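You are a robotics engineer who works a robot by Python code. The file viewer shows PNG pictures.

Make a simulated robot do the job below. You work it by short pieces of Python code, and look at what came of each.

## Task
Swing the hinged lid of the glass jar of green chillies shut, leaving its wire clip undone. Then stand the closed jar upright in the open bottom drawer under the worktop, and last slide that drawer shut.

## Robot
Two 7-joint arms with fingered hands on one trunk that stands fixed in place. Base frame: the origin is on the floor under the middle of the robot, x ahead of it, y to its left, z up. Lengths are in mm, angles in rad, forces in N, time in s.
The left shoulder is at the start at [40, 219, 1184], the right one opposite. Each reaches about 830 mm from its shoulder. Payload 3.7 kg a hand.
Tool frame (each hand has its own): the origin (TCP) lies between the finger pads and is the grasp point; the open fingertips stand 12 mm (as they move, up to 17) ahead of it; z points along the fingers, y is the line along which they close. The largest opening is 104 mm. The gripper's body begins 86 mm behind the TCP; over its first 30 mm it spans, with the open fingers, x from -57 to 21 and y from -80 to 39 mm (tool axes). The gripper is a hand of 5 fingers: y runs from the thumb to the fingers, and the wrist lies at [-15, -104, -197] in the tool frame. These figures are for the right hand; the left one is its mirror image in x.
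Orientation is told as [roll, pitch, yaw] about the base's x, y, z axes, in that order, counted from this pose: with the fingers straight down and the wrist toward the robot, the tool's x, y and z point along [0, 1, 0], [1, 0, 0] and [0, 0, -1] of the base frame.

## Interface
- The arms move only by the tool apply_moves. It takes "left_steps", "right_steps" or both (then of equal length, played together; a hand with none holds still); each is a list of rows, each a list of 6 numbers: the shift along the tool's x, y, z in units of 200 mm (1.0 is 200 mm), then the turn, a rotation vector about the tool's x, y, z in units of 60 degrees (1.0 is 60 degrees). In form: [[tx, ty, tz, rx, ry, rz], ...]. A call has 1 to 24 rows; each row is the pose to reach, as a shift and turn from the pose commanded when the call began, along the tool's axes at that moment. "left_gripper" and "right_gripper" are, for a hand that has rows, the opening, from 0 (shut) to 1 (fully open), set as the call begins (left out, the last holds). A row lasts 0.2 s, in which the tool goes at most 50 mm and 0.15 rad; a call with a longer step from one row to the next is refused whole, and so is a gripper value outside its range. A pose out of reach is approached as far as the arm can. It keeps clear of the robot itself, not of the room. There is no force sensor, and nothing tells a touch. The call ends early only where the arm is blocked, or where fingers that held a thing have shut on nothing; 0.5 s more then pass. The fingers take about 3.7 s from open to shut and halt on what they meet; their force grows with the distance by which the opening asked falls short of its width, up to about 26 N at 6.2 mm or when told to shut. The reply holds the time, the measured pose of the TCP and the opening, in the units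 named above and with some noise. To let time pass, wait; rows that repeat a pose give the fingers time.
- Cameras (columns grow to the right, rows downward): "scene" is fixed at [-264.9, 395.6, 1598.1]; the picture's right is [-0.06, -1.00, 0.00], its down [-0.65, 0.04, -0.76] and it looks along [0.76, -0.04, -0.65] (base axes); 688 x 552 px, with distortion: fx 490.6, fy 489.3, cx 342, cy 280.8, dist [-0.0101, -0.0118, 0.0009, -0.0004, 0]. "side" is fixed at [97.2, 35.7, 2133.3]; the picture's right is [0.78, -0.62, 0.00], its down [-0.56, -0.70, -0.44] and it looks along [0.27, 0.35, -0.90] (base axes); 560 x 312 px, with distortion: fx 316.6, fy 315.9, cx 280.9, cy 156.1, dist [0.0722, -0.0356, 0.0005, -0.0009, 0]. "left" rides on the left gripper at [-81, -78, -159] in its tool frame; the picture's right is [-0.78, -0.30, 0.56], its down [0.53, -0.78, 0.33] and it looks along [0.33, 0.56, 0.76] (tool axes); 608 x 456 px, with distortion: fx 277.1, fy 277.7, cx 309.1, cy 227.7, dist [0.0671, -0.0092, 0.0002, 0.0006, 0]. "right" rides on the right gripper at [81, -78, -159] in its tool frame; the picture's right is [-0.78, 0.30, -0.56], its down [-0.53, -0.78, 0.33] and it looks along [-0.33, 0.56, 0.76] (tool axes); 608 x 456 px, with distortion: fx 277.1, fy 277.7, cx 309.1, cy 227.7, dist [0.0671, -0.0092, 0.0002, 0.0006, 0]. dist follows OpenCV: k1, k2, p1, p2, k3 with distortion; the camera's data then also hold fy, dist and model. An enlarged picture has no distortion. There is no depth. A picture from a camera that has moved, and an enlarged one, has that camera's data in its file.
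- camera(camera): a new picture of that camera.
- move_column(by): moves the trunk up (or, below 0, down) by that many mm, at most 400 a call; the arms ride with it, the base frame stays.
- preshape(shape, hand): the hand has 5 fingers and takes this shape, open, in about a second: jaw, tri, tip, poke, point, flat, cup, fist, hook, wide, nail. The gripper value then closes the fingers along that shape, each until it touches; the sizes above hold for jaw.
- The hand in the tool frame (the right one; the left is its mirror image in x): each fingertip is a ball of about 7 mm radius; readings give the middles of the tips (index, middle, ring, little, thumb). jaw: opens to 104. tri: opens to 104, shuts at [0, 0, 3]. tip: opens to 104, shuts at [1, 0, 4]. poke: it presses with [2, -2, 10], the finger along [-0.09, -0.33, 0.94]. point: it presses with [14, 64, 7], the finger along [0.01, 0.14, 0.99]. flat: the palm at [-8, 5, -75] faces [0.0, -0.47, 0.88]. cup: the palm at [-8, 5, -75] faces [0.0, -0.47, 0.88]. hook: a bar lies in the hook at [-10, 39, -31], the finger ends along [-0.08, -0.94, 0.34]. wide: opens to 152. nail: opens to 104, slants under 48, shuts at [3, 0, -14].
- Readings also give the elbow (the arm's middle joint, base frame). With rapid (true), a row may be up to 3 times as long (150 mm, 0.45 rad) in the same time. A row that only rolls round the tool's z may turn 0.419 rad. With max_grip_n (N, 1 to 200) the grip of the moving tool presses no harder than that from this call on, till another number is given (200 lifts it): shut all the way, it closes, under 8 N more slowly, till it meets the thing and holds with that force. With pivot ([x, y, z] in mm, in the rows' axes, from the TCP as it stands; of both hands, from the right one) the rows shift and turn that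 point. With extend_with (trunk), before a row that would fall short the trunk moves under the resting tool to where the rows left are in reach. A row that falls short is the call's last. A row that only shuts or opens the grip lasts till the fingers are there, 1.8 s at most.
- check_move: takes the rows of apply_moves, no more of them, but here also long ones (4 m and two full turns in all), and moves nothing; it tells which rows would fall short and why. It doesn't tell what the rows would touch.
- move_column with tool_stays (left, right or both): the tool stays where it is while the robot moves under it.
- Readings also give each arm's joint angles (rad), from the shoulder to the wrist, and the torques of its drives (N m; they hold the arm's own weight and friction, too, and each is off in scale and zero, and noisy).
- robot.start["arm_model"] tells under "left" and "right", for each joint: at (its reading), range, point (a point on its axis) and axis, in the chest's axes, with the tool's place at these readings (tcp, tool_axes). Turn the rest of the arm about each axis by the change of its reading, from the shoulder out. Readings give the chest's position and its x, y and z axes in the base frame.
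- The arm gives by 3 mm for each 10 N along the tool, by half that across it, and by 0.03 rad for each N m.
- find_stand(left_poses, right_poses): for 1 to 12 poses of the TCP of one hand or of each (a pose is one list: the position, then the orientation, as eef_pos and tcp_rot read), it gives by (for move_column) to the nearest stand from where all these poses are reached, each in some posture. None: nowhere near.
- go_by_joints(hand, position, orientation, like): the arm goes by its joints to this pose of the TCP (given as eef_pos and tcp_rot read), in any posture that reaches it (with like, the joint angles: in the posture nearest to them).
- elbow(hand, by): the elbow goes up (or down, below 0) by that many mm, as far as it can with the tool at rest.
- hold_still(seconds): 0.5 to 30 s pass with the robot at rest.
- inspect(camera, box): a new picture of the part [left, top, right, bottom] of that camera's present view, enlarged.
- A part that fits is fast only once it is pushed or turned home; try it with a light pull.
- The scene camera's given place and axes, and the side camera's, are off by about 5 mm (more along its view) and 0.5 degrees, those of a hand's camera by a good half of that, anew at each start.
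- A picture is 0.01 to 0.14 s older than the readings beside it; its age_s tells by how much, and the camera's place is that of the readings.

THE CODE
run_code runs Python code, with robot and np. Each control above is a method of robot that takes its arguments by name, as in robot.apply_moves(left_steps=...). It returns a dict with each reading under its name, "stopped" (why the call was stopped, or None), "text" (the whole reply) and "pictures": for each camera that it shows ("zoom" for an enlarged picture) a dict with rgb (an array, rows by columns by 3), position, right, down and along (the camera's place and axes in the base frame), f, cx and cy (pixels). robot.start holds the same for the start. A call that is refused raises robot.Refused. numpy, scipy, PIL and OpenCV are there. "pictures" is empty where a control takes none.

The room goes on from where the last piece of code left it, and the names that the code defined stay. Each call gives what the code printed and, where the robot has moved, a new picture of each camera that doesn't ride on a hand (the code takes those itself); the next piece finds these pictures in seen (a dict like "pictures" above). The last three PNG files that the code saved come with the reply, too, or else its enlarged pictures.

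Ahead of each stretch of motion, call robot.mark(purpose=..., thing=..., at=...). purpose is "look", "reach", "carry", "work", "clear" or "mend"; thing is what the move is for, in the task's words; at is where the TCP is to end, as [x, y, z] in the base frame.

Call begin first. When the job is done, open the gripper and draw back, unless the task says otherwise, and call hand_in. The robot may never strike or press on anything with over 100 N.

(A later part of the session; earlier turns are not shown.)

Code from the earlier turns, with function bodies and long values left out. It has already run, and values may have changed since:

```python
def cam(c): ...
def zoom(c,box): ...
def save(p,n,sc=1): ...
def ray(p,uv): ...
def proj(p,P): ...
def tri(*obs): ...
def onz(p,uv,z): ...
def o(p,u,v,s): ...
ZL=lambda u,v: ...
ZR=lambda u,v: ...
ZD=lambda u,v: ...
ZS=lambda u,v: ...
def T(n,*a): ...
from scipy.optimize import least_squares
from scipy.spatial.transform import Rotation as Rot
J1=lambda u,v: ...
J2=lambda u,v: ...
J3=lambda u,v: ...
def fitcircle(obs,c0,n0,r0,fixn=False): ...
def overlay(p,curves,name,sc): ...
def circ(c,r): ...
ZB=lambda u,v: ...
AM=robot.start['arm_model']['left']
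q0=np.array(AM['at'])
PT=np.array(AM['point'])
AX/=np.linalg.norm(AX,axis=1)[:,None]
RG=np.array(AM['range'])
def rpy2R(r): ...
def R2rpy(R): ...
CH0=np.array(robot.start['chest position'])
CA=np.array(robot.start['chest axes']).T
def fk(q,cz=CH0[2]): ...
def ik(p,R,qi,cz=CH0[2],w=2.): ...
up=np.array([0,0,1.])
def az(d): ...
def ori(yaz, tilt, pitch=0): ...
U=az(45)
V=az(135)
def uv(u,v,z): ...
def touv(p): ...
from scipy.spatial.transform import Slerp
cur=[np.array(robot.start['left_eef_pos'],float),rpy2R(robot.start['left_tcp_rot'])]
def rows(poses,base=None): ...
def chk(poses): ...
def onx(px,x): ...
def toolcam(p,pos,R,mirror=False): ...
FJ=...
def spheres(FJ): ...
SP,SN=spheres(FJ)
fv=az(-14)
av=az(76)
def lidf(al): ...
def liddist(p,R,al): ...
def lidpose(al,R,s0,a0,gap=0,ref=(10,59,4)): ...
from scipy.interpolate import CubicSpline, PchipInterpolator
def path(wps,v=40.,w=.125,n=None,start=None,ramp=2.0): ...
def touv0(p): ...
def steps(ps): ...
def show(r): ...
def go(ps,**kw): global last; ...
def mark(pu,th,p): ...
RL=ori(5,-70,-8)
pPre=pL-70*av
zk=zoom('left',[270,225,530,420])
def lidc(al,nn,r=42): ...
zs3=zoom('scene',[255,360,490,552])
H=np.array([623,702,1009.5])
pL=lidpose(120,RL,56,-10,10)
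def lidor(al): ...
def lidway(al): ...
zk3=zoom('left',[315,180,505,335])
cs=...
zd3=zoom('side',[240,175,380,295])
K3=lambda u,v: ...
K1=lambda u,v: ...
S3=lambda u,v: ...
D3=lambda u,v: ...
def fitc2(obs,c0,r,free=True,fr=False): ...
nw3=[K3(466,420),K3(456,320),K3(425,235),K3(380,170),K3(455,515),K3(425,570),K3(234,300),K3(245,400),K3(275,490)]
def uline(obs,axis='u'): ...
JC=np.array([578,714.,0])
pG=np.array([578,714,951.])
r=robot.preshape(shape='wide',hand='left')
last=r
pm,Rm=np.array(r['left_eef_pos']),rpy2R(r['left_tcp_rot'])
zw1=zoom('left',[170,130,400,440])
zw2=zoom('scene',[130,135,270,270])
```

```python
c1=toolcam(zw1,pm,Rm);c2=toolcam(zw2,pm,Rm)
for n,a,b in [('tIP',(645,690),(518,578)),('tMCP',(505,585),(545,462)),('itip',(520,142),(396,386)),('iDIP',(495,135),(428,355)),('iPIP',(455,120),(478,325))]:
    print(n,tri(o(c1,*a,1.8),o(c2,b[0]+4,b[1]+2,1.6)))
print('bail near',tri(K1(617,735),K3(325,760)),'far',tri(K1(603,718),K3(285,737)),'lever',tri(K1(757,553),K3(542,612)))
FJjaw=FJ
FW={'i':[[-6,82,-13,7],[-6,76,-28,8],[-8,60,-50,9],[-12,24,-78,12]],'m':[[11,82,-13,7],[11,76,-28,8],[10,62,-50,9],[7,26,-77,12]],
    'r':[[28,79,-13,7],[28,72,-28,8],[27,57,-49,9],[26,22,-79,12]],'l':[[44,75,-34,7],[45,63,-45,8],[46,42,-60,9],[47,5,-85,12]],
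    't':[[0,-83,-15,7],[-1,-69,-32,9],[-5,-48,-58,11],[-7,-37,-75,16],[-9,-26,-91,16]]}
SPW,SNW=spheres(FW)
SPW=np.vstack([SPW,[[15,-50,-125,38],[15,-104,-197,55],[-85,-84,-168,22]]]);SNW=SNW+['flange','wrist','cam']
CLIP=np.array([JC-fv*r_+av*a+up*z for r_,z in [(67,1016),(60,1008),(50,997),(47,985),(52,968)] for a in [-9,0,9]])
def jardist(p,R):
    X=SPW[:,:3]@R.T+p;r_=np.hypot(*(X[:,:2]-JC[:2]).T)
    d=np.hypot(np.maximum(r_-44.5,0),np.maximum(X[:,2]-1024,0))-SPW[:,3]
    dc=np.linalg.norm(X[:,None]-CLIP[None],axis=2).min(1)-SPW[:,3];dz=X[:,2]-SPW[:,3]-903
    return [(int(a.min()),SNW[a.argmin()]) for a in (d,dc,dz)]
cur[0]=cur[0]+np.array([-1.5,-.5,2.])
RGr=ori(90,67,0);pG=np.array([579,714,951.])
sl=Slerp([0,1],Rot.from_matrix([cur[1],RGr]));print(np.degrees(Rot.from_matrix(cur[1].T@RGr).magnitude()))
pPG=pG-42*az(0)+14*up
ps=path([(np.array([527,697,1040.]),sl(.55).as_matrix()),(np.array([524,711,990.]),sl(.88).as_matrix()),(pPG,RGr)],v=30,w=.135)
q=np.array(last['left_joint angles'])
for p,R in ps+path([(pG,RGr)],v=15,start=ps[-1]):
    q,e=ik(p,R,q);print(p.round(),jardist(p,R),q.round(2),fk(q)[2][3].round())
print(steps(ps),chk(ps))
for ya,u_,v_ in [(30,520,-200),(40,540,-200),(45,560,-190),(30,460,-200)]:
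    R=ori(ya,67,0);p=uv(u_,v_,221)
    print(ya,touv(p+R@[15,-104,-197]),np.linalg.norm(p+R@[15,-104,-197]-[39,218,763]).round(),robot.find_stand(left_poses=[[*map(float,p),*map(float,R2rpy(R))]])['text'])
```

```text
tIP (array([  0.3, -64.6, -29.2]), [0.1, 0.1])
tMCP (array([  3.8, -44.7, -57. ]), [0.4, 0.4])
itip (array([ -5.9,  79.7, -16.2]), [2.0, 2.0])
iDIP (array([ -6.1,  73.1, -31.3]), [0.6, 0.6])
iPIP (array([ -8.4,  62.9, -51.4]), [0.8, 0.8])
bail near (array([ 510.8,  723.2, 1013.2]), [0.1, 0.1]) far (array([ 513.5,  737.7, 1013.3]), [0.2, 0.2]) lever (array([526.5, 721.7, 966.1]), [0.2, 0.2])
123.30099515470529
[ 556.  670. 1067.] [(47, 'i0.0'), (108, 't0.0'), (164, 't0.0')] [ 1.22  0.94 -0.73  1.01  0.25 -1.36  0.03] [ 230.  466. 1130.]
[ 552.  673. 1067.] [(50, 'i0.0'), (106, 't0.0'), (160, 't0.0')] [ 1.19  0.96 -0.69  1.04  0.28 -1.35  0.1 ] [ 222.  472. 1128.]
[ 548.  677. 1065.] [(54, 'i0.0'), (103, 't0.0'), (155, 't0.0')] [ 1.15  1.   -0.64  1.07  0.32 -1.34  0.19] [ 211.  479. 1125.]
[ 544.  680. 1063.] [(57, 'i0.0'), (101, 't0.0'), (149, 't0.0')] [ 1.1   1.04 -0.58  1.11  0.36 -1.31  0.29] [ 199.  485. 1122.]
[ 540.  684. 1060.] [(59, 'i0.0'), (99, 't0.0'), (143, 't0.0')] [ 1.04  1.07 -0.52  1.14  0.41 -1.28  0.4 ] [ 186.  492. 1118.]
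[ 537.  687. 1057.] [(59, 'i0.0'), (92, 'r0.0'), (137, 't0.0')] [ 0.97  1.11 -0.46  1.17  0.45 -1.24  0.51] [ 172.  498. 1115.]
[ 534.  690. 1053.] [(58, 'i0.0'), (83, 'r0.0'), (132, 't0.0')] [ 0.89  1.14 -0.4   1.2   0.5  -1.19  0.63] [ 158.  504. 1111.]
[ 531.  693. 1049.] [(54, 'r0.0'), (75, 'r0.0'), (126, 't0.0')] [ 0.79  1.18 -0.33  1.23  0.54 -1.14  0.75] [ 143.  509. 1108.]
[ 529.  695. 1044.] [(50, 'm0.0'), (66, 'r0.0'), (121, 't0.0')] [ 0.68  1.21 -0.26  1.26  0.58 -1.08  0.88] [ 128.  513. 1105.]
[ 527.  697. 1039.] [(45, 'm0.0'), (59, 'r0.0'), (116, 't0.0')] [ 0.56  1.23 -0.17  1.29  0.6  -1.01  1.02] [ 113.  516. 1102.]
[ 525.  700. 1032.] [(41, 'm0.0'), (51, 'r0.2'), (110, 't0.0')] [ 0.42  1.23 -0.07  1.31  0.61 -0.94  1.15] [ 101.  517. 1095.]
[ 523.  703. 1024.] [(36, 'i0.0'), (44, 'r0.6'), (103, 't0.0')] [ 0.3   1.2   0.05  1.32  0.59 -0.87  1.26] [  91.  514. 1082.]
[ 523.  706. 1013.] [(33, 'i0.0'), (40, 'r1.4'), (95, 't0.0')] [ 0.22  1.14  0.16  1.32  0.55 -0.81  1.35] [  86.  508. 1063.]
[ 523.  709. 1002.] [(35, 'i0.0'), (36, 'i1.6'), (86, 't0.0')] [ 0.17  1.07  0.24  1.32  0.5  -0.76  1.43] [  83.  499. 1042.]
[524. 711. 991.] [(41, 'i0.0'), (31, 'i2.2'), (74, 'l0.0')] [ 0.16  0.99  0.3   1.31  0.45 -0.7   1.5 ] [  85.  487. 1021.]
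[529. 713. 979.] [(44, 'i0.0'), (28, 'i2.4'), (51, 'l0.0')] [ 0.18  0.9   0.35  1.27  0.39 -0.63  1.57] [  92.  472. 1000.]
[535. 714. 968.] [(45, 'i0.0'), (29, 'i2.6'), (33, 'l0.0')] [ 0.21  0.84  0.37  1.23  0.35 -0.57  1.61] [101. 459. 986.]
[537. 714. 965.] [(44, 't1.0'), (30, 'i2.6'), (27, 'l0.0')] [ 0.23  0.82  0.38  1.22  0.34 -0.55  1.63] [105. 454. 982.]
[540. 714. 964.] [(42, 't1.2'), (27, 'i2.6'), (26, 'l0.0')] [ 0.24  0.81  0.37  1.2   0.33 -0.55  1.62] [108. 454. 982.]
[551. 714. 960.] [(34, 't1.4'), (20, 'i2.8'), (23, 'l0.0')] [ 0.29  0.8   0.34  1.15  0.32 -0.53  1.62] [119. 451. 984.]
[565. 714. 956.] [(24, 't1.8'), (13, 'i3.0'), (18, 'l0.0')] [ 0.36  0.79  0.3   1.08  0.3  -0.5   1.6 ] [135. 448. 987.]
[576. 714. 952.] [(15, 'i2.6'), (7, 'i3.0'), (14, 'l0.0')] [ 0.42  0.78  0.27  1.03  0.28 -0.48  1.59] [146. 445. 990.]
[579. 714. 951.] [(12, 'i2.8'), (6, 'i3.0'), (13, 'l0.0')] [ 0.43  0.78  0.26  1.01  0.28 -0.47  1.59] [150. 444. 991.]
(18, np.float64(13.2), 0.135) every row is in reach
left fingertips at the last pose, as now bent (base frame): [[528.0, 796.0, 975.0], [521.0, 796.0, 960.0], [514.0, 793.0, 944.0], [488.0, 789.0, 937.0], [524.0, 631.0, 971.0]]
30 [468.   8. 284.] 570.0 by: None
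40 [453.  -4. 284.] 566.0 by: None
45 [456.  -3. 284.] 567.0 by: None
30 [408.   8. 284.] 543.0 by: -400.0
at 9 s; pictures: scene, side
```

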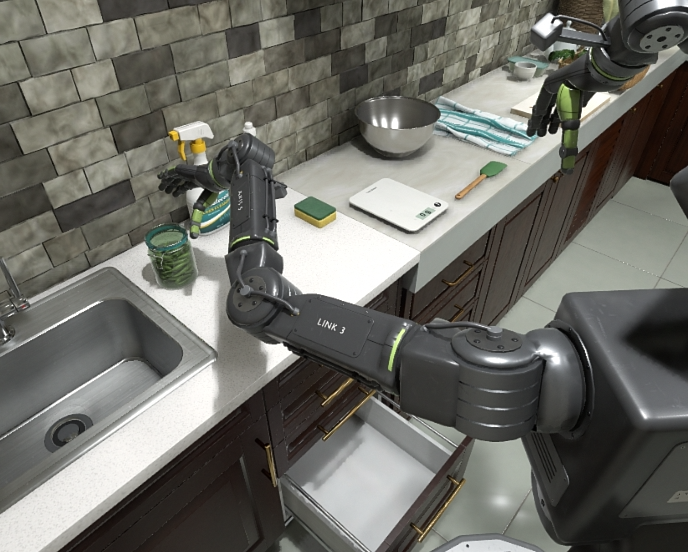

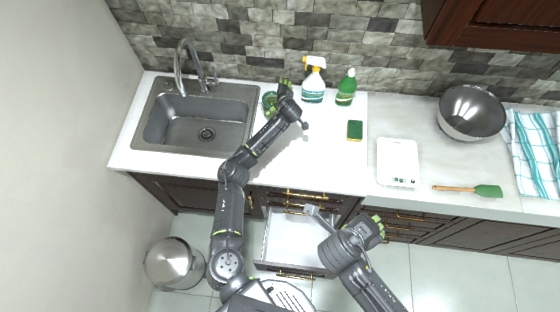

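```python
BOX={'front':([302,-332,130],[322,126,455]),'railL':([322,76,150],[700,94,369]),'railR':([322,-296,150],[700,-278,369]),'innerfront':([322,-280,150],[339,78,330]),
     'handles':([555,-203,515],[605,3,800]),'cab':([598,-400,455],[1100,900,870]),'cabL':([598,90,0],[1100,900,870]),'cabR':([598,-900,0],[1100,-290,870]),'top':([561,-900,865],[1100,900,902]),'h0':([258,-202,412],[304,2,430]),'doorh':([555,160,620],[600,200,800]),'floor':([322,-280,150],[700,78,170])}
def boxd(X,rad,skip=()):
    Y=np.stack([X@U,X@V,X[:,2]],1);out={}
    for k,(a,b) in BOX.items():
        if k in skip: continue
        out[k]=(np.linalg.norm(np.maximum(0,np.maximum(np.array(a)-Y,Y-np.array(b))),axis=1)-rad).min()
    k=min(out,key=out.get);return int(out[k]),k
def armd(E,W,S=None):
    t=np.linspace(0,1,15)[:,None];X=W+(E-W)*t;rad=np.r_[56,np.full(13,47.),56]
    return boxd(X,rad)
def handd(p,R,S=None):
    S=SP if S is None else S
    S=np.vstack([S,[[15,-50,-125,38],[-85,-84,-168,22]]])
    return boxd(S[:,:3]@R.T+p,S[:,3],skip=('floor',))
def swivel(p,R,cz,ang):
    S=np.array([39,218,cz+1.]);W=p+R@[15,-104,-197];d=np.linalg.norm(W-S);e=(W-S)/d
    a=(318**2-293**2+d*d)/(2*d);h=np.sqrt(max(0,318**2-a*a));dn=-up+e*e[2];dn/=np.linalg.norm(dn);out=np.cross(e,dn)
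    return S+a*e+h*(np.cos(ang)*dn+np.sin(ang)*out),W
def ike(p,R,E,qi,cz):
    def f(q):
        a,b,pp=fk(q,cz);return np.r_[a-p,300*Rot.from_matrix(b@R.T).as_rotvec(),.2*(pp[3]-E)]
    s=least_squares(f,np.clip(qi,RG[:,0]+.03,RG[:,1]-.03),bounds=(RG[:,0]+.02,RG[:,1]-.02))
    return s.x,np.linalg.norm(s.fun[:6])
for ya,u_,v_,z,cz in [(35,520,-210,221,763),(25,455,-210,400,763),(25,455,-210,560,800)]:
    R=ori(ya,67,0);p=uv(u_,v_,z);q=np.array([.3,.5,0,1,0,-1,1.])
    print(ya,u_,v_,z,'hand',handd(p,R))
    for a in [0,30,60,90,120,150,180]:
        E,W=swivel(p,R,cz,np.radians(a));q,e=ike(p,R,E,q,cz);print('  ',a,touv(E),touv(W),armd(E,W),q.round(2),e.round(1))
def swiv_of(r):
    p=np.array(r['left_eef_pos']);R=rpy2R(r['left_tcp_rot']);A=np.arange(-180,180,2)
    return A[np.argmin([np.linalg.norm(swivel(p,R,r['chest position'][2],np.radians(a))[0]-r['left_elbow']) for a in A])]
print(swiv_of(robot.start),swiv_of(last))
```

```text
35 520 -210 221 hand (45, 'railR')
   0 [235. 100. 452.] [450.  -8. 284.] (-47, 'front') [ 0.12  0.04  0.32  0.91 -1.32  0.58  2.39] 0.1
   30 [272. 146. 460.] [450.  -8. 284.] (-47, 'front') [ 0.1   0.26 -0.15  0.91 -0.59  0.39  2.1 ] 0.1
   60 [323. 167. 482.] [450.  -8. 284.] (-38, 'railL') [ 0.19  0.46 -0.67  0.91  0.48  0.37  1.44] 0.1
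   90 [374. 159. 513.] [450.  -8. 284.] (-29, 'railL') [ 0.4   0.59 -1.25  0.91  1.26  0.56  1.1 ] 0.1
   120 [410. 124. 543.] [450.  -8. 284.] (-9, 'railL') [ 0.66  0.59 -1.87  0.91  1.75  0.79  1.08] 0.1
   150 [424.  70. 565.] [450.  -8. 284.] (11, 'railL') [ 0.87  0.47 -2.45  0.91  2.15  1.01  1.19] 0.1
   180 [410.  13. 574.] [450.  -8. 284.] (27, 'railL') [ 0.9   0.43 -2.55  0.91  2.22  1.05  1.22] 1.4
25 455 -210 400 hand (45, 'railR')
   0 [162. 137. 447.] [421.   1. 463.] (-45, 'front') [-0.13 -0.04  0.3   1.83  1.02 -0.86  0.22] 0.0
   30 [235. 228. 467.] [421.   1. 463.] (-35, 'front') [-0.18  0.35 -0.03  1.83  1.05 -0.49  0.57] 0.0
   60 [329. 273. 523.] [421.   1. 463.] (19, 'front') [-0.08  0.74 -0.43  1.83  0.34 -0.17  1.62] 0.0
   90 [418. 261. 600.] [421.   1. 463.] (43, 'front') [ 0.19  0.97 -0.87  1.84 -0.78 -0.28  2.98] 3.5
   120 [480. 194. 676.] [421.   1. 463.] (19, 'doorh') [ 0.3   1.01 -1.01  1.86 -0.72 -0.34  2.98] 12.3
   150 [496.  91. 732.] [421.   1. 463.] (34, 'doorh') [ 0.39  1.03 -1.11  1.87 -0.68 -0.38  2.98] 18.8
   180 [463. -21. 752.] [421.   1. 463.] (35, 'handles') [ 0.44  1.03 -1.15  1.87 -0.67 -0.39  2.98] 21.9
25 455 -210 560 hand (27, 'handles')
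   0 [193. 121. 483.] [421.   1. 623.] (34, 'front') [-0.02 -0.01  0.3   2.16  0.8  -1.14  0.63] 0.0
   30 [270. 226. 512.] [421.   1. 623.] (48, 'front') [-0.1   0.43  0.04  2.16  0.78 -0.8   1.04] 0.0
   60 [360. 286. 591.] [421.   1. 623.] (77, 'handles') [-0.03  0.87 -0.28  2.16  0.47 -0.5   1.68] 0.0
   90 [439. 284. 699.] [421.   1. 623.] (74, 'doorh') [ 0.52  1.23 -1.06  2.16 -0.28 -0.45  2.76] 0.0
   120 [486. 220. 807.] [421.   1. 623.] (16, 'doorh') [ 0.97  1.26 -1.55  2.17 -0.39 -0.51  2.98] 7.2
   150 [488. 112. 886.] [421.   1. 623.] (17, 'top') [ 1.13  1.25 -1.7   2.18 -0.35 -0.54  2.98] 15.1
   180 [445. -11. 915.] [421.   1. 623.] (60, 'top') [ 1.21  1.24 -1.78  2.18 -0.33 -0.56  2.98] 20.1
58 58
at 9 s; pictures: none, as the robot has not moved
```

```python
from scipy.optimize import differential_evolution
def jard(p,below=51):
    X=np.array([p+up*h for h in [-below+20,0,30,55]]);return boxd(X,np.array([46,46,46,52.]),skip=('floor',))
def score(x,z,cz,sw,th=67,det=False):
    R=ori(x[2],th,0);p=uv(x[0],x[1],z);c=[handd(p,R),jard(p)]
    for a in sw:
        E,W=swivel(p,R,cz,np.radians(a));c.append(armd(E,W))
    d=np.linalg.norm(W-[39,218,cz])
    if det: return c,touv(W),d.round()
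    return -min(k[0] for k in c)+2*max(0,d-590)
for th,zs_ in [(67,[221,280,340,400,460,520]),(60,[219,280,340,400])]:
  for sw in [(58,),(85,)]:
    for z in zs_:
        s=differential_evolution(score,[(380,680),(-330,0),(0,130)],args=(z,763,sw,th),seed=1,maxiter=25,popsize=10,polish=False)
        print(th,sw,z,s.x.round(),*score(s.x,z,763,sw,th,True))
```

```text
67 (58,) 221 [429. -12.  21.] [(-14, 'railL'), (35, 'railL'), (49, 'front')] [409. 201. 284.] 535.0
67 (58,) 280 [678. -75. 129.] [(36, 'cab'), (68, 'cab'), (16, 'front')] [ 481. -159.  343.] 589.0
67 (58,) 340 [ 660. -105.  128.] [(18, 'handles'), (8, 'cab'), (33, 'front')] [ 461. -185.  403.] 552.0
67 (58,) 400 [ 470. -175.   14.] [(57, 'cab'), (52, 'handles'), (43, 'front')] [478.  39. 463.] 431.0
67 (58,) 460 [444. -13.  32.] [(57, 'handles'), (58, 'handles'), (58, 'front')] [385. 193. 523.] 321.0
67 (58,) 520 [ 444. -301.   46.] [(73, 'handles'), (74, 'railR'), (73, 'front')] [ 337. -116.  583.] 339.0
67 (85,) 221 [674. -26. 117.] [(29, 'railL'), (49, 'railL'), (16, 'front')] [464. -67. 284.] 589.0
67 (85,) 280 [ 672. -165.   90.] [(55, 'cab'), (61, 'railR'), (55, 'front')] [ 466. -106.  343.] 558.0
67 (85,) 340 [ 537. -195.   51.] [(66, 'railR'), (33, 'cab'), (33, 'railL')] [414. -20. 403.] 453.0
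67 (85,) 400 [ 429. -182.    6.] [(51, 'front'), (50, 'railR'), (49, 'railL')] [465.  29. 463.] 424.0
67 (85,) 460 [443. -10.  29.] [(57, 'front'), (58, 'railL'), (67, 'front')] [395. 199. 523.] 329.0
67 (85,) 520 [ 425. -233.   26.] [(62, 'handles'), (62, 'front'), (71, 'doorh')] [388. -22. 583.] 312.0
60 (58,) 219 [ 583. -228.   33.] [(25, 'railR'), (-1, 'railR'), (0, 'front')] [517. -32. 305.] 590.0
60 (58,) 280 [ 678. -157.  116.] [(26, 'cab'), (68, 'cab'), (26, 'railR')] [ 475. -196.  366.] 590.0
60 (58,) 340 [ 503. -199.   11.] [(34, 'railR'), (31, 'railR'), (31, 'cab')] [516.   7. 426.] 490.0
60 (58,) 400 [ 452. -103.    7.] [(60, 'handles'), (67, 'handles'), (60, 'front')] [479. 101. 486.] 408.0
60 (85,) 219 [ 661. -191.   72.] [(50, 'railR'), (34, 'railR'), (32, 'front')] [487. -80. 305.] 588.0
60 (85,) 280 [ 650. -159.   91.] [(60, 'cab'), (67, 'railR'), (60, 'front')] [ 450. -111.  366.] 535.0
60 (85,) 340 [ 523. -186.   44.] [(69, 'cab'), (43, 'railR'), (43, 'railL')] [421.  -7. 426.] 435.0
60 (85,) 400 [ 452. -166.   18.] [(69, 'front'), (66, 'railR'), (65, 'railL')] [440.  40. 486.] 389.0
at 9 s; pictures: none, as the robot has not moved
```

```python
def jac(q,cz):
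    R=np.eye(3);ax=[]
    for i in range(7):
        ax.append(CA@R@AX[i]);R=R@Rot.from_rotvec(AX[i]*(q[i]-q0[i])).as_matrix()
    p,Rt,pp=fk(q,cz);ax=np.array(ax)
    return np.vstack([np.cross(ax,p-pp).T/1000,ax.T]),p,Rt
def dik(p,R,q,cz=CH0[2],lam=1e-4):
    q=q.copy()
    for _ in range(60):
        J,a,b=jac(q,cz);e=np.r_[(p-a)/1000,Rot.from_matrix(R@b.T).as_rotvec()]
        if np.linalg.norm(e)<2e-4: break
        dq=J.T@np.linalg.solve(J@J.T+lam*np.eye(6),e);dq*=min(1,.05/np.abs(dq).max());q=np.clip(q+dq,RG[:,0]+.02,RG[:,1]-.02)
    return q,np.linalg.norm(e)*1000
st=(np.array(robot.start['left_eef_pos']),rpy2R(robot.start['left_tcp_rot']))
q=q0
for p,R in path([(pPre,RL)],start=st): q,e=dik(p,R,q)
print(q.round(3),'actual [1.147, 0.862, -0.984, 1.185, 0.063, -1.309, -0.14]')
for p,R in [(pL,RL),lidway(90),lidway(60)]: q,e=dik(p,R,q)
print(q.round(3),last['left_joint angles'])
for sw in [(100,),(120,),(140,)]:
    for z in [221,280,340,400]:
        s=differential_evolution(score,[(380,640),(-330,-100),(0,130)],args=(z,763,sw,67),seed=1,maxiter=25,popsize=10,polish=False)
        R=ori(s.x[2],67,0);p=uv(s.x[0],s.x[1],z);E,W=swivel(p,R,763,np.radians(sw[0]))
        qq,e=ike(p,R,E,np.array([.66,.59,-1.87,.91,1.75,.79,1.08]),763)
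        print(sw,z,s.x.round(),*score(s.x,z,763,sw,67,True),qq.round(2),e.round(1))
```

```text
[ 1.13   0.85  -0.95   1.156  0.046 -1.286 -0.159] actual [1.147, 0.862, -0.984, 1.185, 0.063, -1.309, -0.14]
[ 1.223  0.923 -0.741  0.996  0.232 -1.357  0.006] [1.213, 0.946, -0.744, 1.051, 0.244, -1.388, 0.01]
(100,) 221 [ 640. -193.   71.] [(49, 'railR'), (32, 'railR'), (31, 'front')] [464. -71. 284.] 590.0 [ 0.63  0.42 -1.61  0.66  2.35  0.85  0.73] 0.1
(100,) 280 [ 639. -173.   81.] [(61, 'railR'), (53, 'railR'), (51, 'innerfront')] [445. -83. 343.] 538.0 [ 0.72  0.6  -1.68  1.12  2.68  1.16  0.49] 0.0
(100,) 340 [ 534. -193.   49.] [(71, 'railR'), (36, 'cab'), (36, 'railL')] [417. -13. 403.] 452.0 [ 0.61  0.91 -1.53  1.61  2.27  0.86  0.35] 0.0
(100,) 400 [ 463. -182.   24.] [(70, 'railR'), (49, 'railR'), (49, 'railL')] [431.  29. 463.] 402.0 [ 0.43  1.12 -1.25  1.84  1.94  0.41  0.41] 0.0
(120,) 221 [ 637. -181.   75.] [(57, 'railR'), (44, 'railR'), (44, 'front')] [452. -72. 284.] 585.0 [ 0.75  0.4  -2.01  0.72  2.7   1.    0.81] 0.1
(120,) 280 [ 640. -167.   78.] [(69, 'railR'), (58, 'railR'), (57, 'innerfront')] [451. -66. 343.] 535.0 [ 0.9   0.6  -2.05  1.14  2.8   1.18  0.68] 0.0
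(120,) 340 [ 535. -193.   46.] [(71, 'cab'), (34, 'cab'), (31, 'doorh')] [428.  -8. 403.] 456.0 [ 0.96  0.88 -2.04  1.59  2.31  0.97  0.59] 0.0
(120,) 400 [ 437. -172.   14.] [(56, 'front'), (59, 'railR'), (43, 'doorh')] [444.  42. 463.] 407.0 [ 0.99  1.15 -1.96  1.82  1.62  0.54  0.85] 0.0
(140,) 221 [ 636. -170.   76.] [(68, 'railR'), (56, 'railR'), (51, 'front')] [450. -64. 284.] 581.0 [ 0.81  0.39 -2.21  0.76  2.84  1.06  0.89] 0.3
(140,) 280 [ 637. -159.   77.] [(78, 'railR'), (67, 'railR'), (56, 'innerfront')] [450. -54. 343.] 530.0 [ 0.96  0.59 -2.2   1.17  2.84  1.2   0.77] 1.1
(140,) 340 [ 531. -193.   49.] [(71, 'railR'), (37, 'railR'), (37, 'doorh')] [415. -12. 403.] 451.0 [ 1.23  0.7  -2.51  1.61  2.51  1.22  0.79] 0.0
(140,) 400 [ 436. -101.   19.] [(42, 'railL'), (58, 'innerfront'), (40, 'railL')] [426. 113. 463.] 387.0 [ 1.24  1.24 -2.41  1.9   1.62  0.79  0.87] 0.0
at 9 s; pictures: none, as the robot has not moved
```

```python
KX=np.array([[[0,-a[2],a[1]],[a[2],0,-a[0]],[-a[1],a[0],0]] for a in AX]);KX2=KX@KX;I3=np.eye(3)
TCPm=np.array(AM['tcp']);TAm=np.array(AM['tool_axes']).T;OFF=np.zeros(3)
def fk2(q,cz):
    R=I3;t=np.zeros(3);pts=np.empty((7,3));ax=np.empty((7,3));d=q-q0;s=np.sin(d);c=1-np.cos(d)
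    for i in range(7):
        pts[i]=R@PT[i]+t;ax[i]=R@AX[i];Ri=I3+s[i]*KX[i]+c[i]*KX2[i];t=R@(PT[i]-Ri@PT[i])+t;R=R@Ri
    c0=np.array([CH0[0],CH0[1],cz])+OFF
    return CA@(R@TCPm+t)+c0,CA@R@TAm,pts@CA.T+c0,ax@CA.T
for r_ in [robot.start,last]:
    a=fk2(np.array(r_['left_joint angles']),CH0[2]);print((np.array(r_['left_eef_pos'])-a[0]).round(1),(np.array(r_['left_elbow'])-a[2][3]).round(1))
OFF=np.array([3,5,-2.])
def dik(p,R,q,cz=CH0[2],lam=1e-4):
    q=q.copy()
    for _ in range(25):
        a,b,pp,ax=fk2(q,cz);M=R@b.T;e=np.r_[(p-a)/1000,.5*(M[2,1]-M[1,2]),.5*(M[0,2]-M[2,0]),.5*(M[1,0]-M[0,1])]
        if e@e<1e-6: break
        J=np.vstack([np.cross(ax,a-pp).T/1000,ax.T])
        dq=J.T@np.linalg.solve(J@J.T+lam*np.eye(6),e);dq*=min(1,.12/np.abs(dq).max());q=np.clip(q+dq,RG[:,0]+.02,RG[:,1]-.02)
    return q,np.linalg.norm(e)*1000,pp
def swv(pp):
    S,E,W=pp[1],pp[3],pp[5];e=(W-S)/np.linalg.norm(W-S);dn=-up+e*e[2];dn/=np.linalg.norm(dn);return np.degrees(np.arctan2((E-S)@np.cross(e,dn),(E-S)@dn))
def sim(ps,q,cz,every=2):
    for i,(p,R) in enumerate(ps):
        q,e,pp=dik(p,R,q,cz)
        if every and (i%every==0 or i==len(ps)-1): print(touv(p),'E',touv(pp[3]),'sw',int(swv(pp)),q.round(2),round(e),armd(pp[3],pp[5]),handd(p,R),jard(p))
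    return q
q=np.array(last['left_joint angles'])
qg=sim(ps+path([(pG,RGr)],v=15,start=ps[-1]),q,CH0[2],6)
print('carry')
pc=path([(pG+40*up,RGr),(uv(680,-50,1010),ori(58,67)),(uv(470,-165,975),ori(26,67)),(uv(450,-178,830),ori(20,67))],v=35,start=(pG,RGr))
qc=sim(pc,qg,CH0[2],2)
print('descend')
pd=path([(uv(525,-185,340),ori(46,67)),(uv(600,-178,280),ori(68,67)),(uv(630,-180,221),ori(74,67))],v=20,start=(uv(450,-178,409),ori(20,67)))
qd=sim(pd,qc,763,2)
```

```text
[ 1.5  5.1 -2.3] [ 1.7 -0.5 -0.8]
[ 3.5  3.4 -2.3] [-0.5 -0.6  1.5]
[ 867.   81. 1067.] E [ 497.  172. 1127.] sw 57 [ 1.21  0.95 -0.73  1.05  0.25 -1.39  0.04] 0 (177, 'top') (153, 'top') (88, 'top')
[ 866.  110. 1053.] E [ 472.  250. 1110.] sw 57 [ 0.87  1.16 -0.4   1.24  0.5  -1.21  0.65] 0 (170, 'top') (123, 'top') (73, 'top')
[ 869.  130. 1013.] E [ 425.  317. 1087.] sw 68 [ 0.14  1.25  0.09  1.36  0.58 -0.77  1.5 ] 0 (155, 'top') (88, 'top') (34, 'top')
[887. 123. 964.] E [402. 268. 994.] sw 46 [ 0.18  0.89  0.28  1.24  0.3  -0.54  1.82] 0 (63, 'top') (22, 'top') (-15, 'top')
[914.  95. 951.] E [425. 230. 997.] sw 41 [ 0.38  0.85  0.15  1.05  0.25 -0.47  1.78] 0 (56, 'top') (9, 'top') (-28, 'top')
carry
[914.  95. 961.] E [ 426.  233. 1000.] sw 41 [ 0.38  0.86  0.15  1.08  0.26 -0.5   1.78] 0 (62, 'top') (20, 'top') (-17, 'top')
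[910.  93. 995.] E [ 430.  252. 1018.] sw 46 [ 0.37  0.95  0.13  1.14  0.41 -0.54  1.72] 1 (86, 'top') (53, 'top') (16, 'top')
[ 869.   67. 1003.] E [ 414.  285. 1023.] sw 54 [ 0.18  1.01  0.17  1.33  0.57 -0.54  1.7 ] 0 (96, 'top') (61, 'top') (23, 'top')
[ 801.   24. 1007.] E [ 388.  310. 1015.] sw 57 [-0.04  1.    0.29  1.61  0.58 -0.59  1.74] 0 (102, 'top') (66, 'top') (28, 'top')
[ 727.  -22. 1010.] E [ 365.  322. 1004.] sw 57 [-0.17  0.95  0.35  1.87  0.57 -0.65  1.77] 0 (112, 'top') (68, 'top') (30, 'top')
[ 662.  -60. 1010.] E [ 352.  331. 1001.] sw 59 [-0.25  0.94  0.34  2.03  0.59 -0.66  1.76] 0 (118, 'top') (68, 'top') (30, 'top')
[ 592.  -99. 1005.] E [343. 334. 997.] sw 60 [-0.29  0.92  0.28  2.18  0.59 -0.65  1.74] 0 (127, 'top') (63, 'top') (26, 'top')
[ 524. -135.  995.] E [340. 329. 989.] sw 60 [-0.28  0.9   0.16  2.28  0.57 -0.64  1.72] 0 (139, 'top') (53, 'top') (26, 'top')
[ 477. -161.  980.] E [349. 326. 993.] sw 62 [-0.24  0.93  0.02  2.29  0.6  -0.56  1.65] 0 (137, 'top') (43, 'top') (50, 'top')
[ 460. -171.  948.] E [352. 324. 994.] sw 65 [-0.22  0.94 -0.11  2.22  0.63 -0.43  1.57] 0 (114, 'top') (30, 'top') (55, 'top')
[ 451. -177.  874.] E [347. 315. 981.] sw 68 [-0.19  0.9  -0.31  2.03  0.62 -0.22  1.46] 0 (78, 'top') (36, 'top') (60, 'top')
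[ 450. -178.  830.] E [354. 306. 978.] sw 73 [-0.13  0.9  -0.45  1.89  0.64 -0.08  1.41] 1 (70, 'top') (31, 'handles') (59, 'handles')
descend
[ 453. -179.  406.] E [348. 304. 550.] sw 71 [-0.14  0.87 -0.43  1.88  0.62 -0.09  1.41] 1 (44, 'front') (69, 'front') (53, 'railR')
[ 477. -182.  383.] E [302. 284. 510.] sw 56 [-0.19  0.67 -0.28  1.81  0.52 -0.16  1.37] 0 (8, 'front') (70, 'railR') (49, 'railR')
[ 505. -185.  357.] E [254. 248. 475.] sw 39 [-0.2   0.44 -0.15  1.72  0.39 -0.19  1.32] 0 (-31, 'front') (70, 'cab') (47, 'railR')
[ 534. -185.  333.] E [217. 202. 454.] sw 22 [-0.17  0.23 -0.02  1.61  0.27 -0.19  1.28] 0 (-47, 'front') (79, 'railR') (40, 'cab')
[ 566. -181.  311.] E [198. 153. 445.] sw 8 [-0.09  0.07  0.12  1.48  0.16 -0.14  1.24] 0 (-47, 'front') (74, 'railR') (43, 'cab')
[ 594. -178.  287.] E [189.  98. 445.] sw -8 [ 0.01 -0.08  0.29  1.32  0.04 -0.06  1.19] 0 (-47, 'front') (69, 'railR') (47, 'railR')
[ 615. -178.  257.] E [205.  64. 451.] sw -17 [ 0.13 -0.13  0.42  1.11 -0.01  0.08  1.15] 0 (-47, 'front') (64, 'railR') (47, 'railR')
[ 628. -180.  226.] E [233.  43. 459.] sw -22 [ 0.24 -0.12  0.51  0.85 -0.02  0.24  1.11] 0 (-47, 'front') (60, 'railR') (46, 'railR')
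[ 630. -180.  221.] E [238.  40. 461.] sw -23 [ 0.26 -0.11  0.52  0.8  -0.02  0.27  1.1 ] 0 (-47, 'front') (59, 'railR') (46, 'railR')
at 9 s; pictures: none, as the robot has not moved
```

```python
import time
BA=np.array([b[0] for b in BOX.values()],float);BB=np.array([b[1] for b in BOX.values()],float);BK=list(BOX)
MUV=np.stack([U,V,up],1)
def boxd(X,rad,skip=()):
    Y=(X@MUV)[:,None];d=(np.linalg.norm(np.maximum(0,np.maximum(BA-Y,Y-BB)),axis=2)-np.reshape(rad,(-1,1))).min(0)
    for k in skip: d[BK.index(k)]=999
    i=d.argmin();return round(float(d[i]),1),BK[i]
SPc=SP[::3]
def qstart(p,R,sw,cz,qi=np.array([.9,1.1,-1.9,1.8,1.7,.6,.8])):
    E,W=swivel(p,R,cz,np.radians(sw));q=qi.copy()
    for _ in range(40):
        q,e,pp=dik(p,R,q,cz);ds=sw-swv(pp);ds=(ds+180)%360-180
        if abs(ds)<.7: break
        a,b,pp,ax=fk2(q,cz);J=np.vstack([np.cross(ax,a-pp).T/1000,ax.T]);n=np.linalg.svd(J)[2][-1]
        g=((swv(fk2(q+.01*n,cz)[2])-swv(pp)+180)%360-180)/.01
        q=np.clip(q+n*np.clip(ds/g,-.3,.3),RG[:,0]+.02,RG[:,1]-.02)
    return dik(p,R,q,cz)
ZZ=[410,345,285,214]
def descent(x,n=4):
    W=np.array(x[1:]).reshape(4,3);t=np.linspace(0,3,3*n+1)
    Y=PchipInterpolator(range(4),np.c_[W,ZZ])(t)
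    return [(uv(y[0],y[1],y[3]),ori(y[2],67)) for y in Y]
def sc2(x):
    pd=descent(x,3);q,e,pp=qstart(*pd[0],x[0],763);m=99;pen=0
    for h in [100,200,300]:
        m=min(m,armd(pp[3]+h*up,pp[5]+h*up)[0],handd(pd[0][0]+h*up,pd[0][1],SPc)[0]+5)
    for p,R in pd:
        q,e,pp=dik(p,R,q,763);pen+=max(0,e-1.5)+50*np.maximum(0,.12-np.minimum(q-RG[:,0],RG[:,1]-q)).sum()+100*max(0,.6-q[3])
        m=min(m,armd(pp[3],pp[5])[0],handd(p,R,SPc)[0],jard(p)[0])
    W=np.array(x[1:]).reshape(4,3)*[1,1,3]
    return -m+pen+.02*np.linalg.norm(np.diff(W,axis=0),axis=1).sum()
from scipy.optimize import minimize
t0=time.time()
x0=np.array([135,450,-180,22,525,-188,45,590,-180,62,610,-185,66.])
print(sc2(x0),time.time()-t0)
rng=np.random.default_rng(0);best=(sc2(x0),x0);sg=np.array([6]+[10,8,4]*4)
while time.time()-t0<40:
    x=best[1]+sg*rng.normal(size=13)*(rng.random(13)<.4)*rng.choice([.3,1]);s=sc2(x)
    if s<best[0]: best=(s,x)
print(best[0],best[1].round())
pd=descent(best[1]);qs,_,_=qstart(*pd[0],best[1][0],763);qd=sim(pd,qs,763,1)
```

```text
6.945982064478303 0.00807642936706543
-27.228603964637514 [ 119.  455. -164.   27.  535. -182.   51.  597. -192.   68.  606. -195.
   71.]
[ 455. -164.  410.] E [467. 252. 676.] sw 118 [ 0.96  1.17 -1.96  1.95  2.03  0.72  0.49] 0 (37.5, 'front') (69.1, 'front') (59.7, 'handles')
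[ 477. -169.  393.] E [469. 237. 662.] sw 117 [ 0.93  1.11 -1.95  1.89  2.14  0.82  0.46] 0 (33.6, 'front') (70.2, 'cab') (50.8, 'handles')
[ 497. -174.  377.] E [469. 221. 648.] sw 116 [ 0.9   1.04 -1.93  1.82  2.22  0.91  0.45] 0 (32.4, 'doorh') (65.7, 'cab') (49.2, 'handles')
[ 517. -178.  361.] E [468. 206. 633.] sw 114 [ 0.88  0.98 -1.91  1.75  2.3   0.98  0.45] 0 (31.4, 'railL') (65.6, 'cab') (38.2, 'cab')
[ 535. -182.  345.] E [465. 191. 620.] sw 112 [ 0.85  0.92 -1.89  1.67  2.37  1.03  0.46] 0 (34.1, 'front') (70.5, 'cab') (31.7, 'cab')
[ 554. -185.  330.] E [461. 175. 606.] sw 110 [ 0.83  0.85 -1.86  1.58  2.43  1.08  0.47] 0 (36.9, 'front') (71.9, 'railR') (31.0, 'cab')
[ 573. -188.  315.] E [455. 159. 593.] sw 108 [ 0.81  0.79 -1.84  1.48  2.5   1.11  0.48] 0 (37.8, 'innerfront') (63.9, 'railR') (36.4, 'cab')
[ 588. -190.  301.] E [449. 144. 581.] sw 106 [ 0.79  0.72 -1.81  1.38  2.54  1.13  0.49] 0 (35.3, 'innerfront') (57.5, 'railR') (36.1, 'railR')
[ 597. -192.  285.] E [441. 131. 570.] sw 105 [ 0.76  0.67 -1.8   1.28  2.56  1.13  0.52] 0 (33.3, 'innerfront') (53.5, 'railR') (34.5, 'railR')
[ 600. -193.  268.] E [432. 120. 559.] sw 105 [ 0.74  0.62 -1.8   1.19  2.56  1.12  0.56] 1 (31.8, 'innerfront') (51.2, 'railR') (33.3, 'railR')
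[ 603. -194.  251.] E [422. 108. 548.] sw 105 [ 0.72  0.56 -1.8   1.07  2.55  1.09  0.6 ] 0 (33.0, 'innerfront') (49.3, 'railR') (32.3, 'railR')
[ 605. -194.  233.] E [409.  95. 536.] sw 105 [ 0.69  0.49 -1.8   0.95  2.54  1.06  0.65] 0 (32.9, 'railL') (48.0, 'railR') (31.5, 'railR')
[ 606. -195.  214.] E [393.  82. 524.] sw 106 [ 0.66  0.42 -1.8   0.8   2.51  1.02  0.72] 0 (31.3, 'railL') (47.5, 'railR') (31.3, 'railR')
at 9 s; pictures: none, as the robot has not moved
```

```python
xbest=best[1].copy()
ps=path([(np.array([530,697,1036.]),sl(.55).as_matrix()),(np.array([529,711,984.]),sl(.88).as_matrix()),(pPG,RGr)],v=30,w=.135)
print([min(k[0] for k in jardist(p,R)) for p,R in ps])
t=chk(ps);print(t,steps(ps))
if t.startswith('every') and min(min(k[0] for k in jardist(p,R)) for p,R in ps)>15:
    mark('reach','closed glass jar of green chillies',pG)
    r=go(ps)
    L3=cam('left');save(L3,'a.png',1.6)
    zg1=zoom('side',[225,70,315,150]);save(zg1,'b.png',2);zg2=zoom('scene',[100,190,250,330]);save(zg2,'c.png',1.6)
```

```text
[47, 50, 54, 57, 58, 58, 56, 51, 46, 41, 36, 30, 28, 30, 25, 25, 28, 27]
every row is in reach
left fingertips at the last pose, as now bent (base frame): [[528.0, 796.0, 975.0], [521.0, 796.0, 960.0], [514.0, 793.0, 944.0], [488.0, 789.0, 937.0], [524.0, 631.0, 971.0]] (18, np.float64(11.6), 0.135)
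stopped None t 13.0
  left_eef_pos [538.0, 713.5, 964.2]
  left_tcp_rot [-1.168, -0.002, 1.57]
  left_gripper_width 151.6
  left_fingertips [[-5.4, 83.1, -13.8], [11.7, 82.9, -13.1], [28.3, 82.8, -16.1], [44.8, 76.0, -35.6], [-0.4, -83.3, -15.2]]
  left_joint angles [0.155, 0.916, 0.267, 1.248, 0.293, -0.532, 1.857]
  left_joint torques [7.57, 14.13, 5.31, 4.26, -0.36, 0.89, -0.02]
  left_elbow [87.7, 470.1, 1001.9]
  chest position [0.8, 3.3, 1184.9]
  err [ 1.  -0.5 -0.8] [ 0.002  0.001 -0.001]
at 13 s; pictures: scene, side, a.png, b.png, c.png
```

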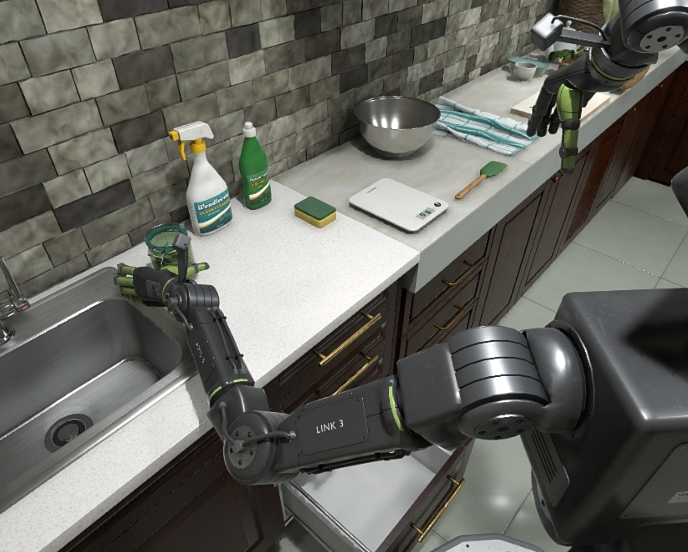

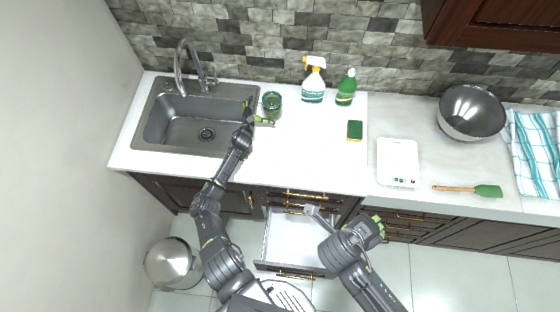

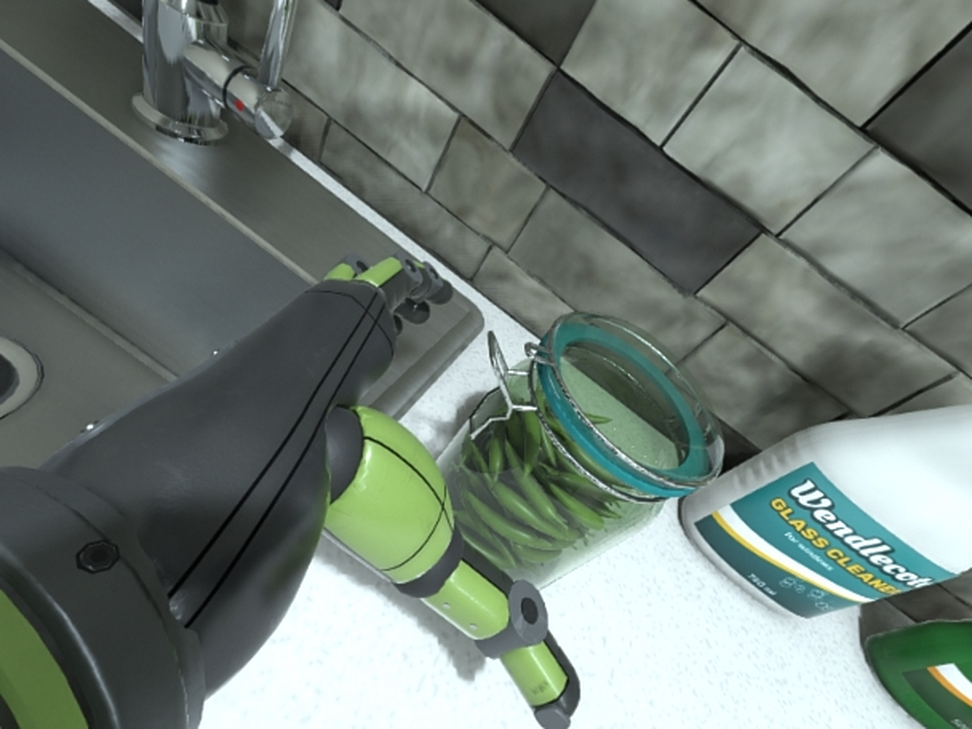

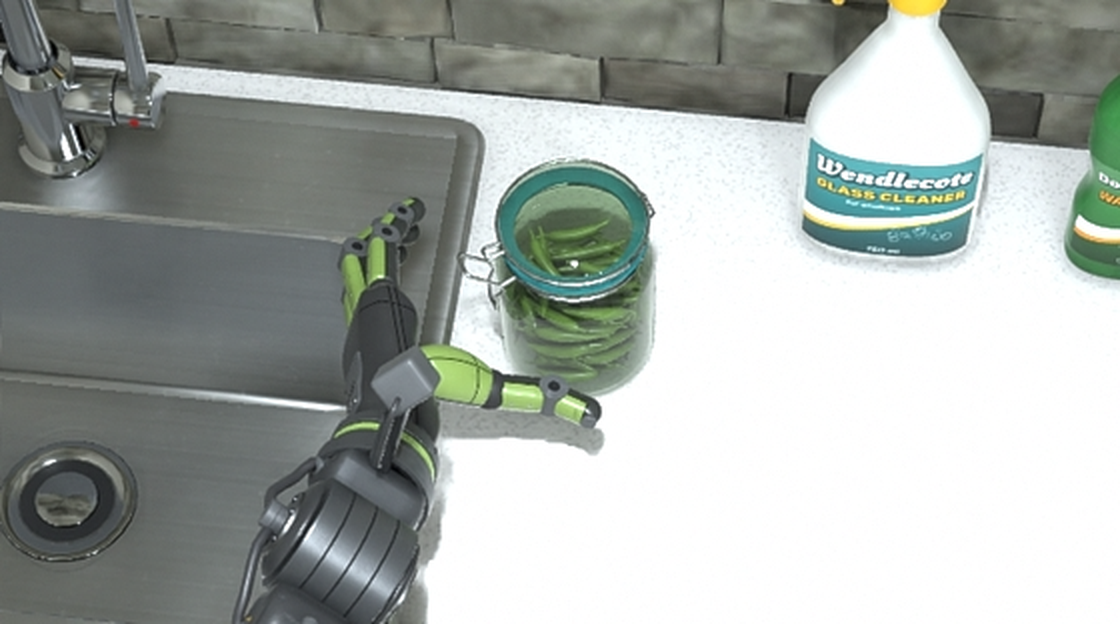

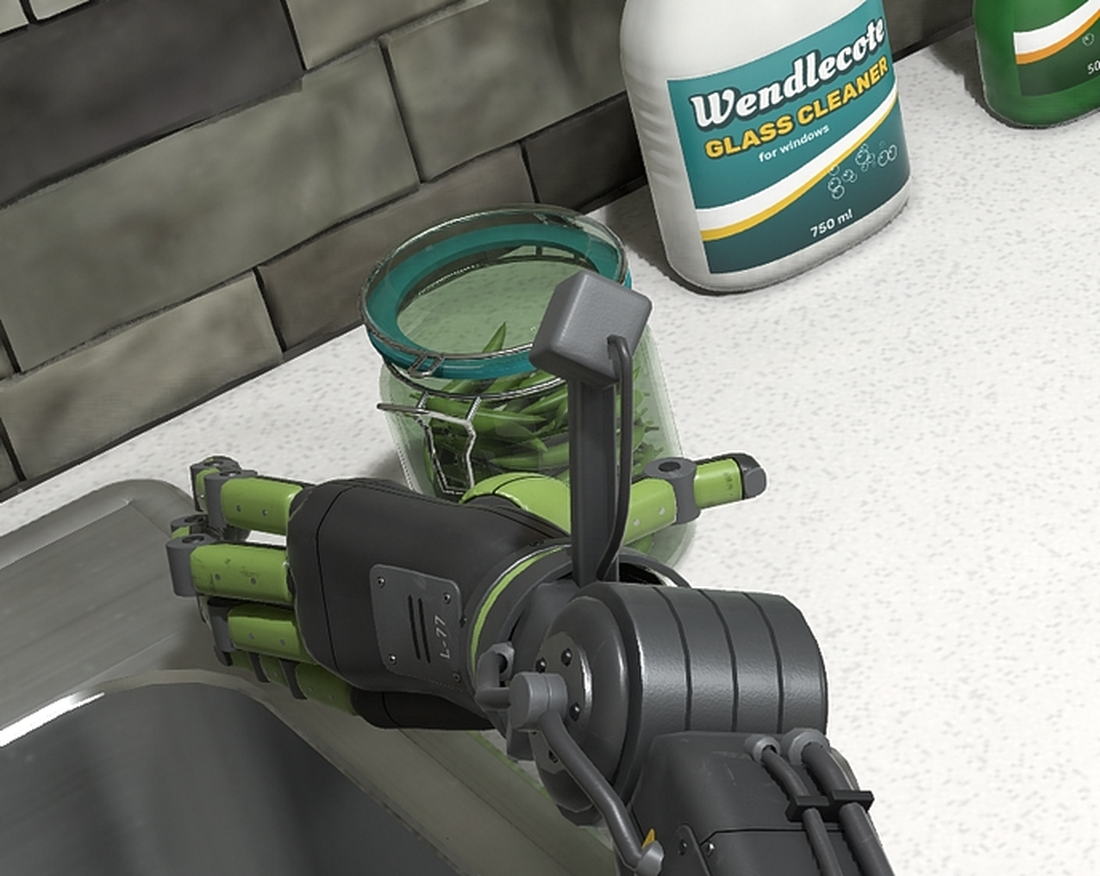

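```python
zg3=zoom('left',[215,170,475,390])
cs=[circ([*JC[:2],900],42),circ([*JC[:2],950],44),circ([*JC[:2],982],44),circ([*JC[:2],998.5],40),circ([*JC[:2],1017],43),[[510.8,723.2,1013.2]],[[513.5,737.7,1013.3]],[[526.5,721.7,966.1]]]
overlay(zg3,cs,'a.png',2)
pm,Rm=np.array(last['left_eef_pos']),rpy2R(last['left_tcp_rot'])
overlay(zg1,[np.array(v)[:,:3]@Rm.T+pm for v in FW.values()]+cs,'b.png',2)
```

```text
at 13 s; pictures: a.png, b.png
```

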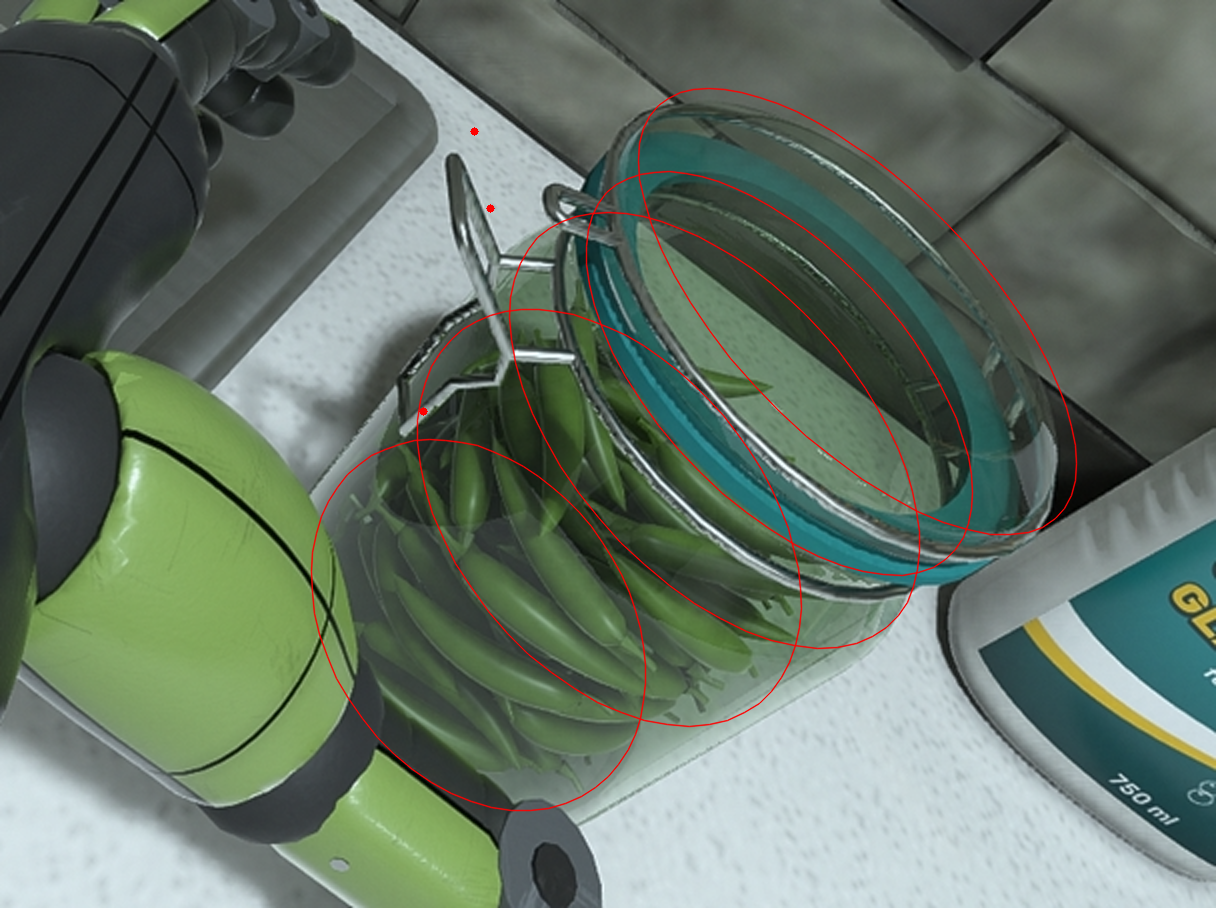

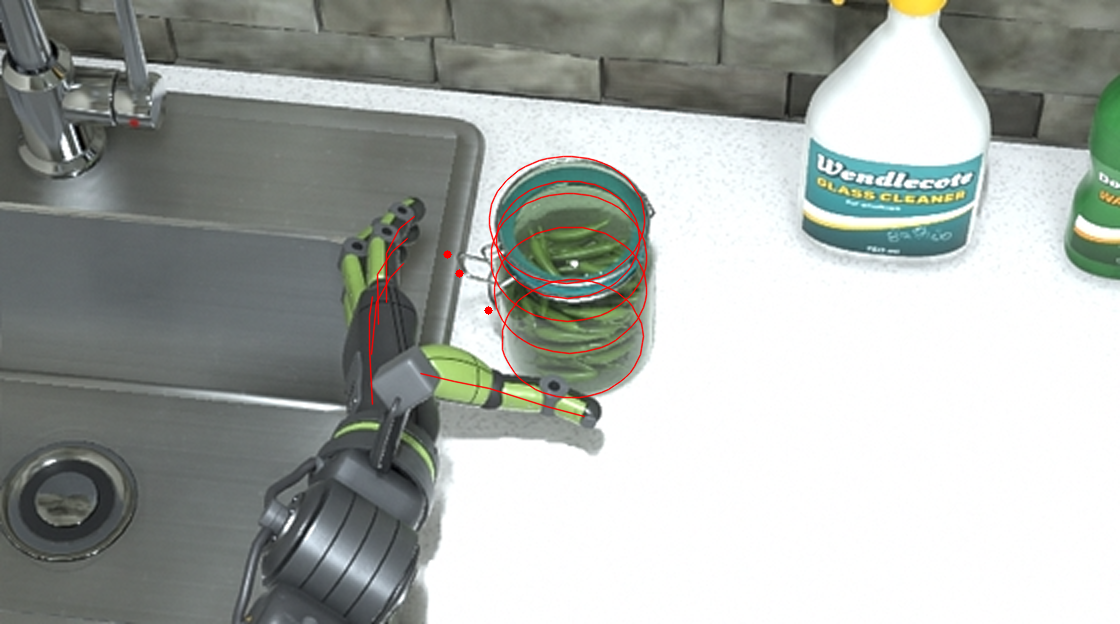

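```python
JC=np.array([580,712.7,0]);pG=np.array([580.,713.2,950.5])
ps=path([(pG,RGr)],v=14);print(steps(ps))
mark('reach','closed glass jar of green chillies',pG)
r=go(ps,left_gripper=.85);tq0=np.array(r['left_joint torques'])
if r['stopped'] is None:
    r=go([(pG,RGr)],left_gripper=0)
L4=cam('left');save(L4,'a.png',1.8)
zg1=zoom('side',[235,75,315,145]);save(zg1,'b.png',2.2);zg2=zoom('scene',[110,195,240,320]);save(zg2,'c.png',1.6)
```

```text
(6, np.float64(11.3), 0.0)
stopped None t 14.7
  left_eef_pos [578.4, 712.8, 949.3]
  left_tcp_rot [-1.171, 0.002, 1.571]
  left_gripper_width 129.0
  left_fingertips [[-5.9, 71.1, -5.1], [11.2, 71.4, -3.2], [27.2, 72.0, -8.1], [42.6, 68.8, -27.7], [0.8, -72.1, -6.0]]
  left_joint angles [0.387, 0.867, 0.119, 1.045, 0.243, -0.463, 1.824]
  left_joint torques [9.67, 12.94, 4.55, 5.32, -0.41, 0.83, -0.01]
  left_elbow [132.5, 463.4, 1003.0]
  chest position [2.1, 4.6, 1182.4]
  err [-1.6 -0.4 -1.2] [-0.002 -0.002  0.   ]
stopped None t 17.2
  left_eef_pos [578.4, 712.9, 949.3]
  left_tcp_rot [-1.171, -0.001, 1.571]
  left_gripper_width 86.4
  left_fingertips [[-6.3, 45.3, 4.6], [11.3, 46.4, 3.8], [26.8, 46.0, -0.3], [42.8, 43.8, -13.2], [0.1, -52.4, 2.9]]
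  left_joint angles [0.386, 0.867, 0.12, 1.045, 0.237, -0.463, 1.826]
  left_joint torques [10.67, 13.11, 4.31, 5.13, -0.19, 0.87, 0.08]
  left_elbow [137.2, 465.0, 1003.4]
  chest position [2.2, 4.6, 1182.4]
  err [-1.6 -0.3 -1.2] [ 0.001 -0.002  0.   ]
at 17 s; pictures: scene, side, a.png, b.png, c.png
```

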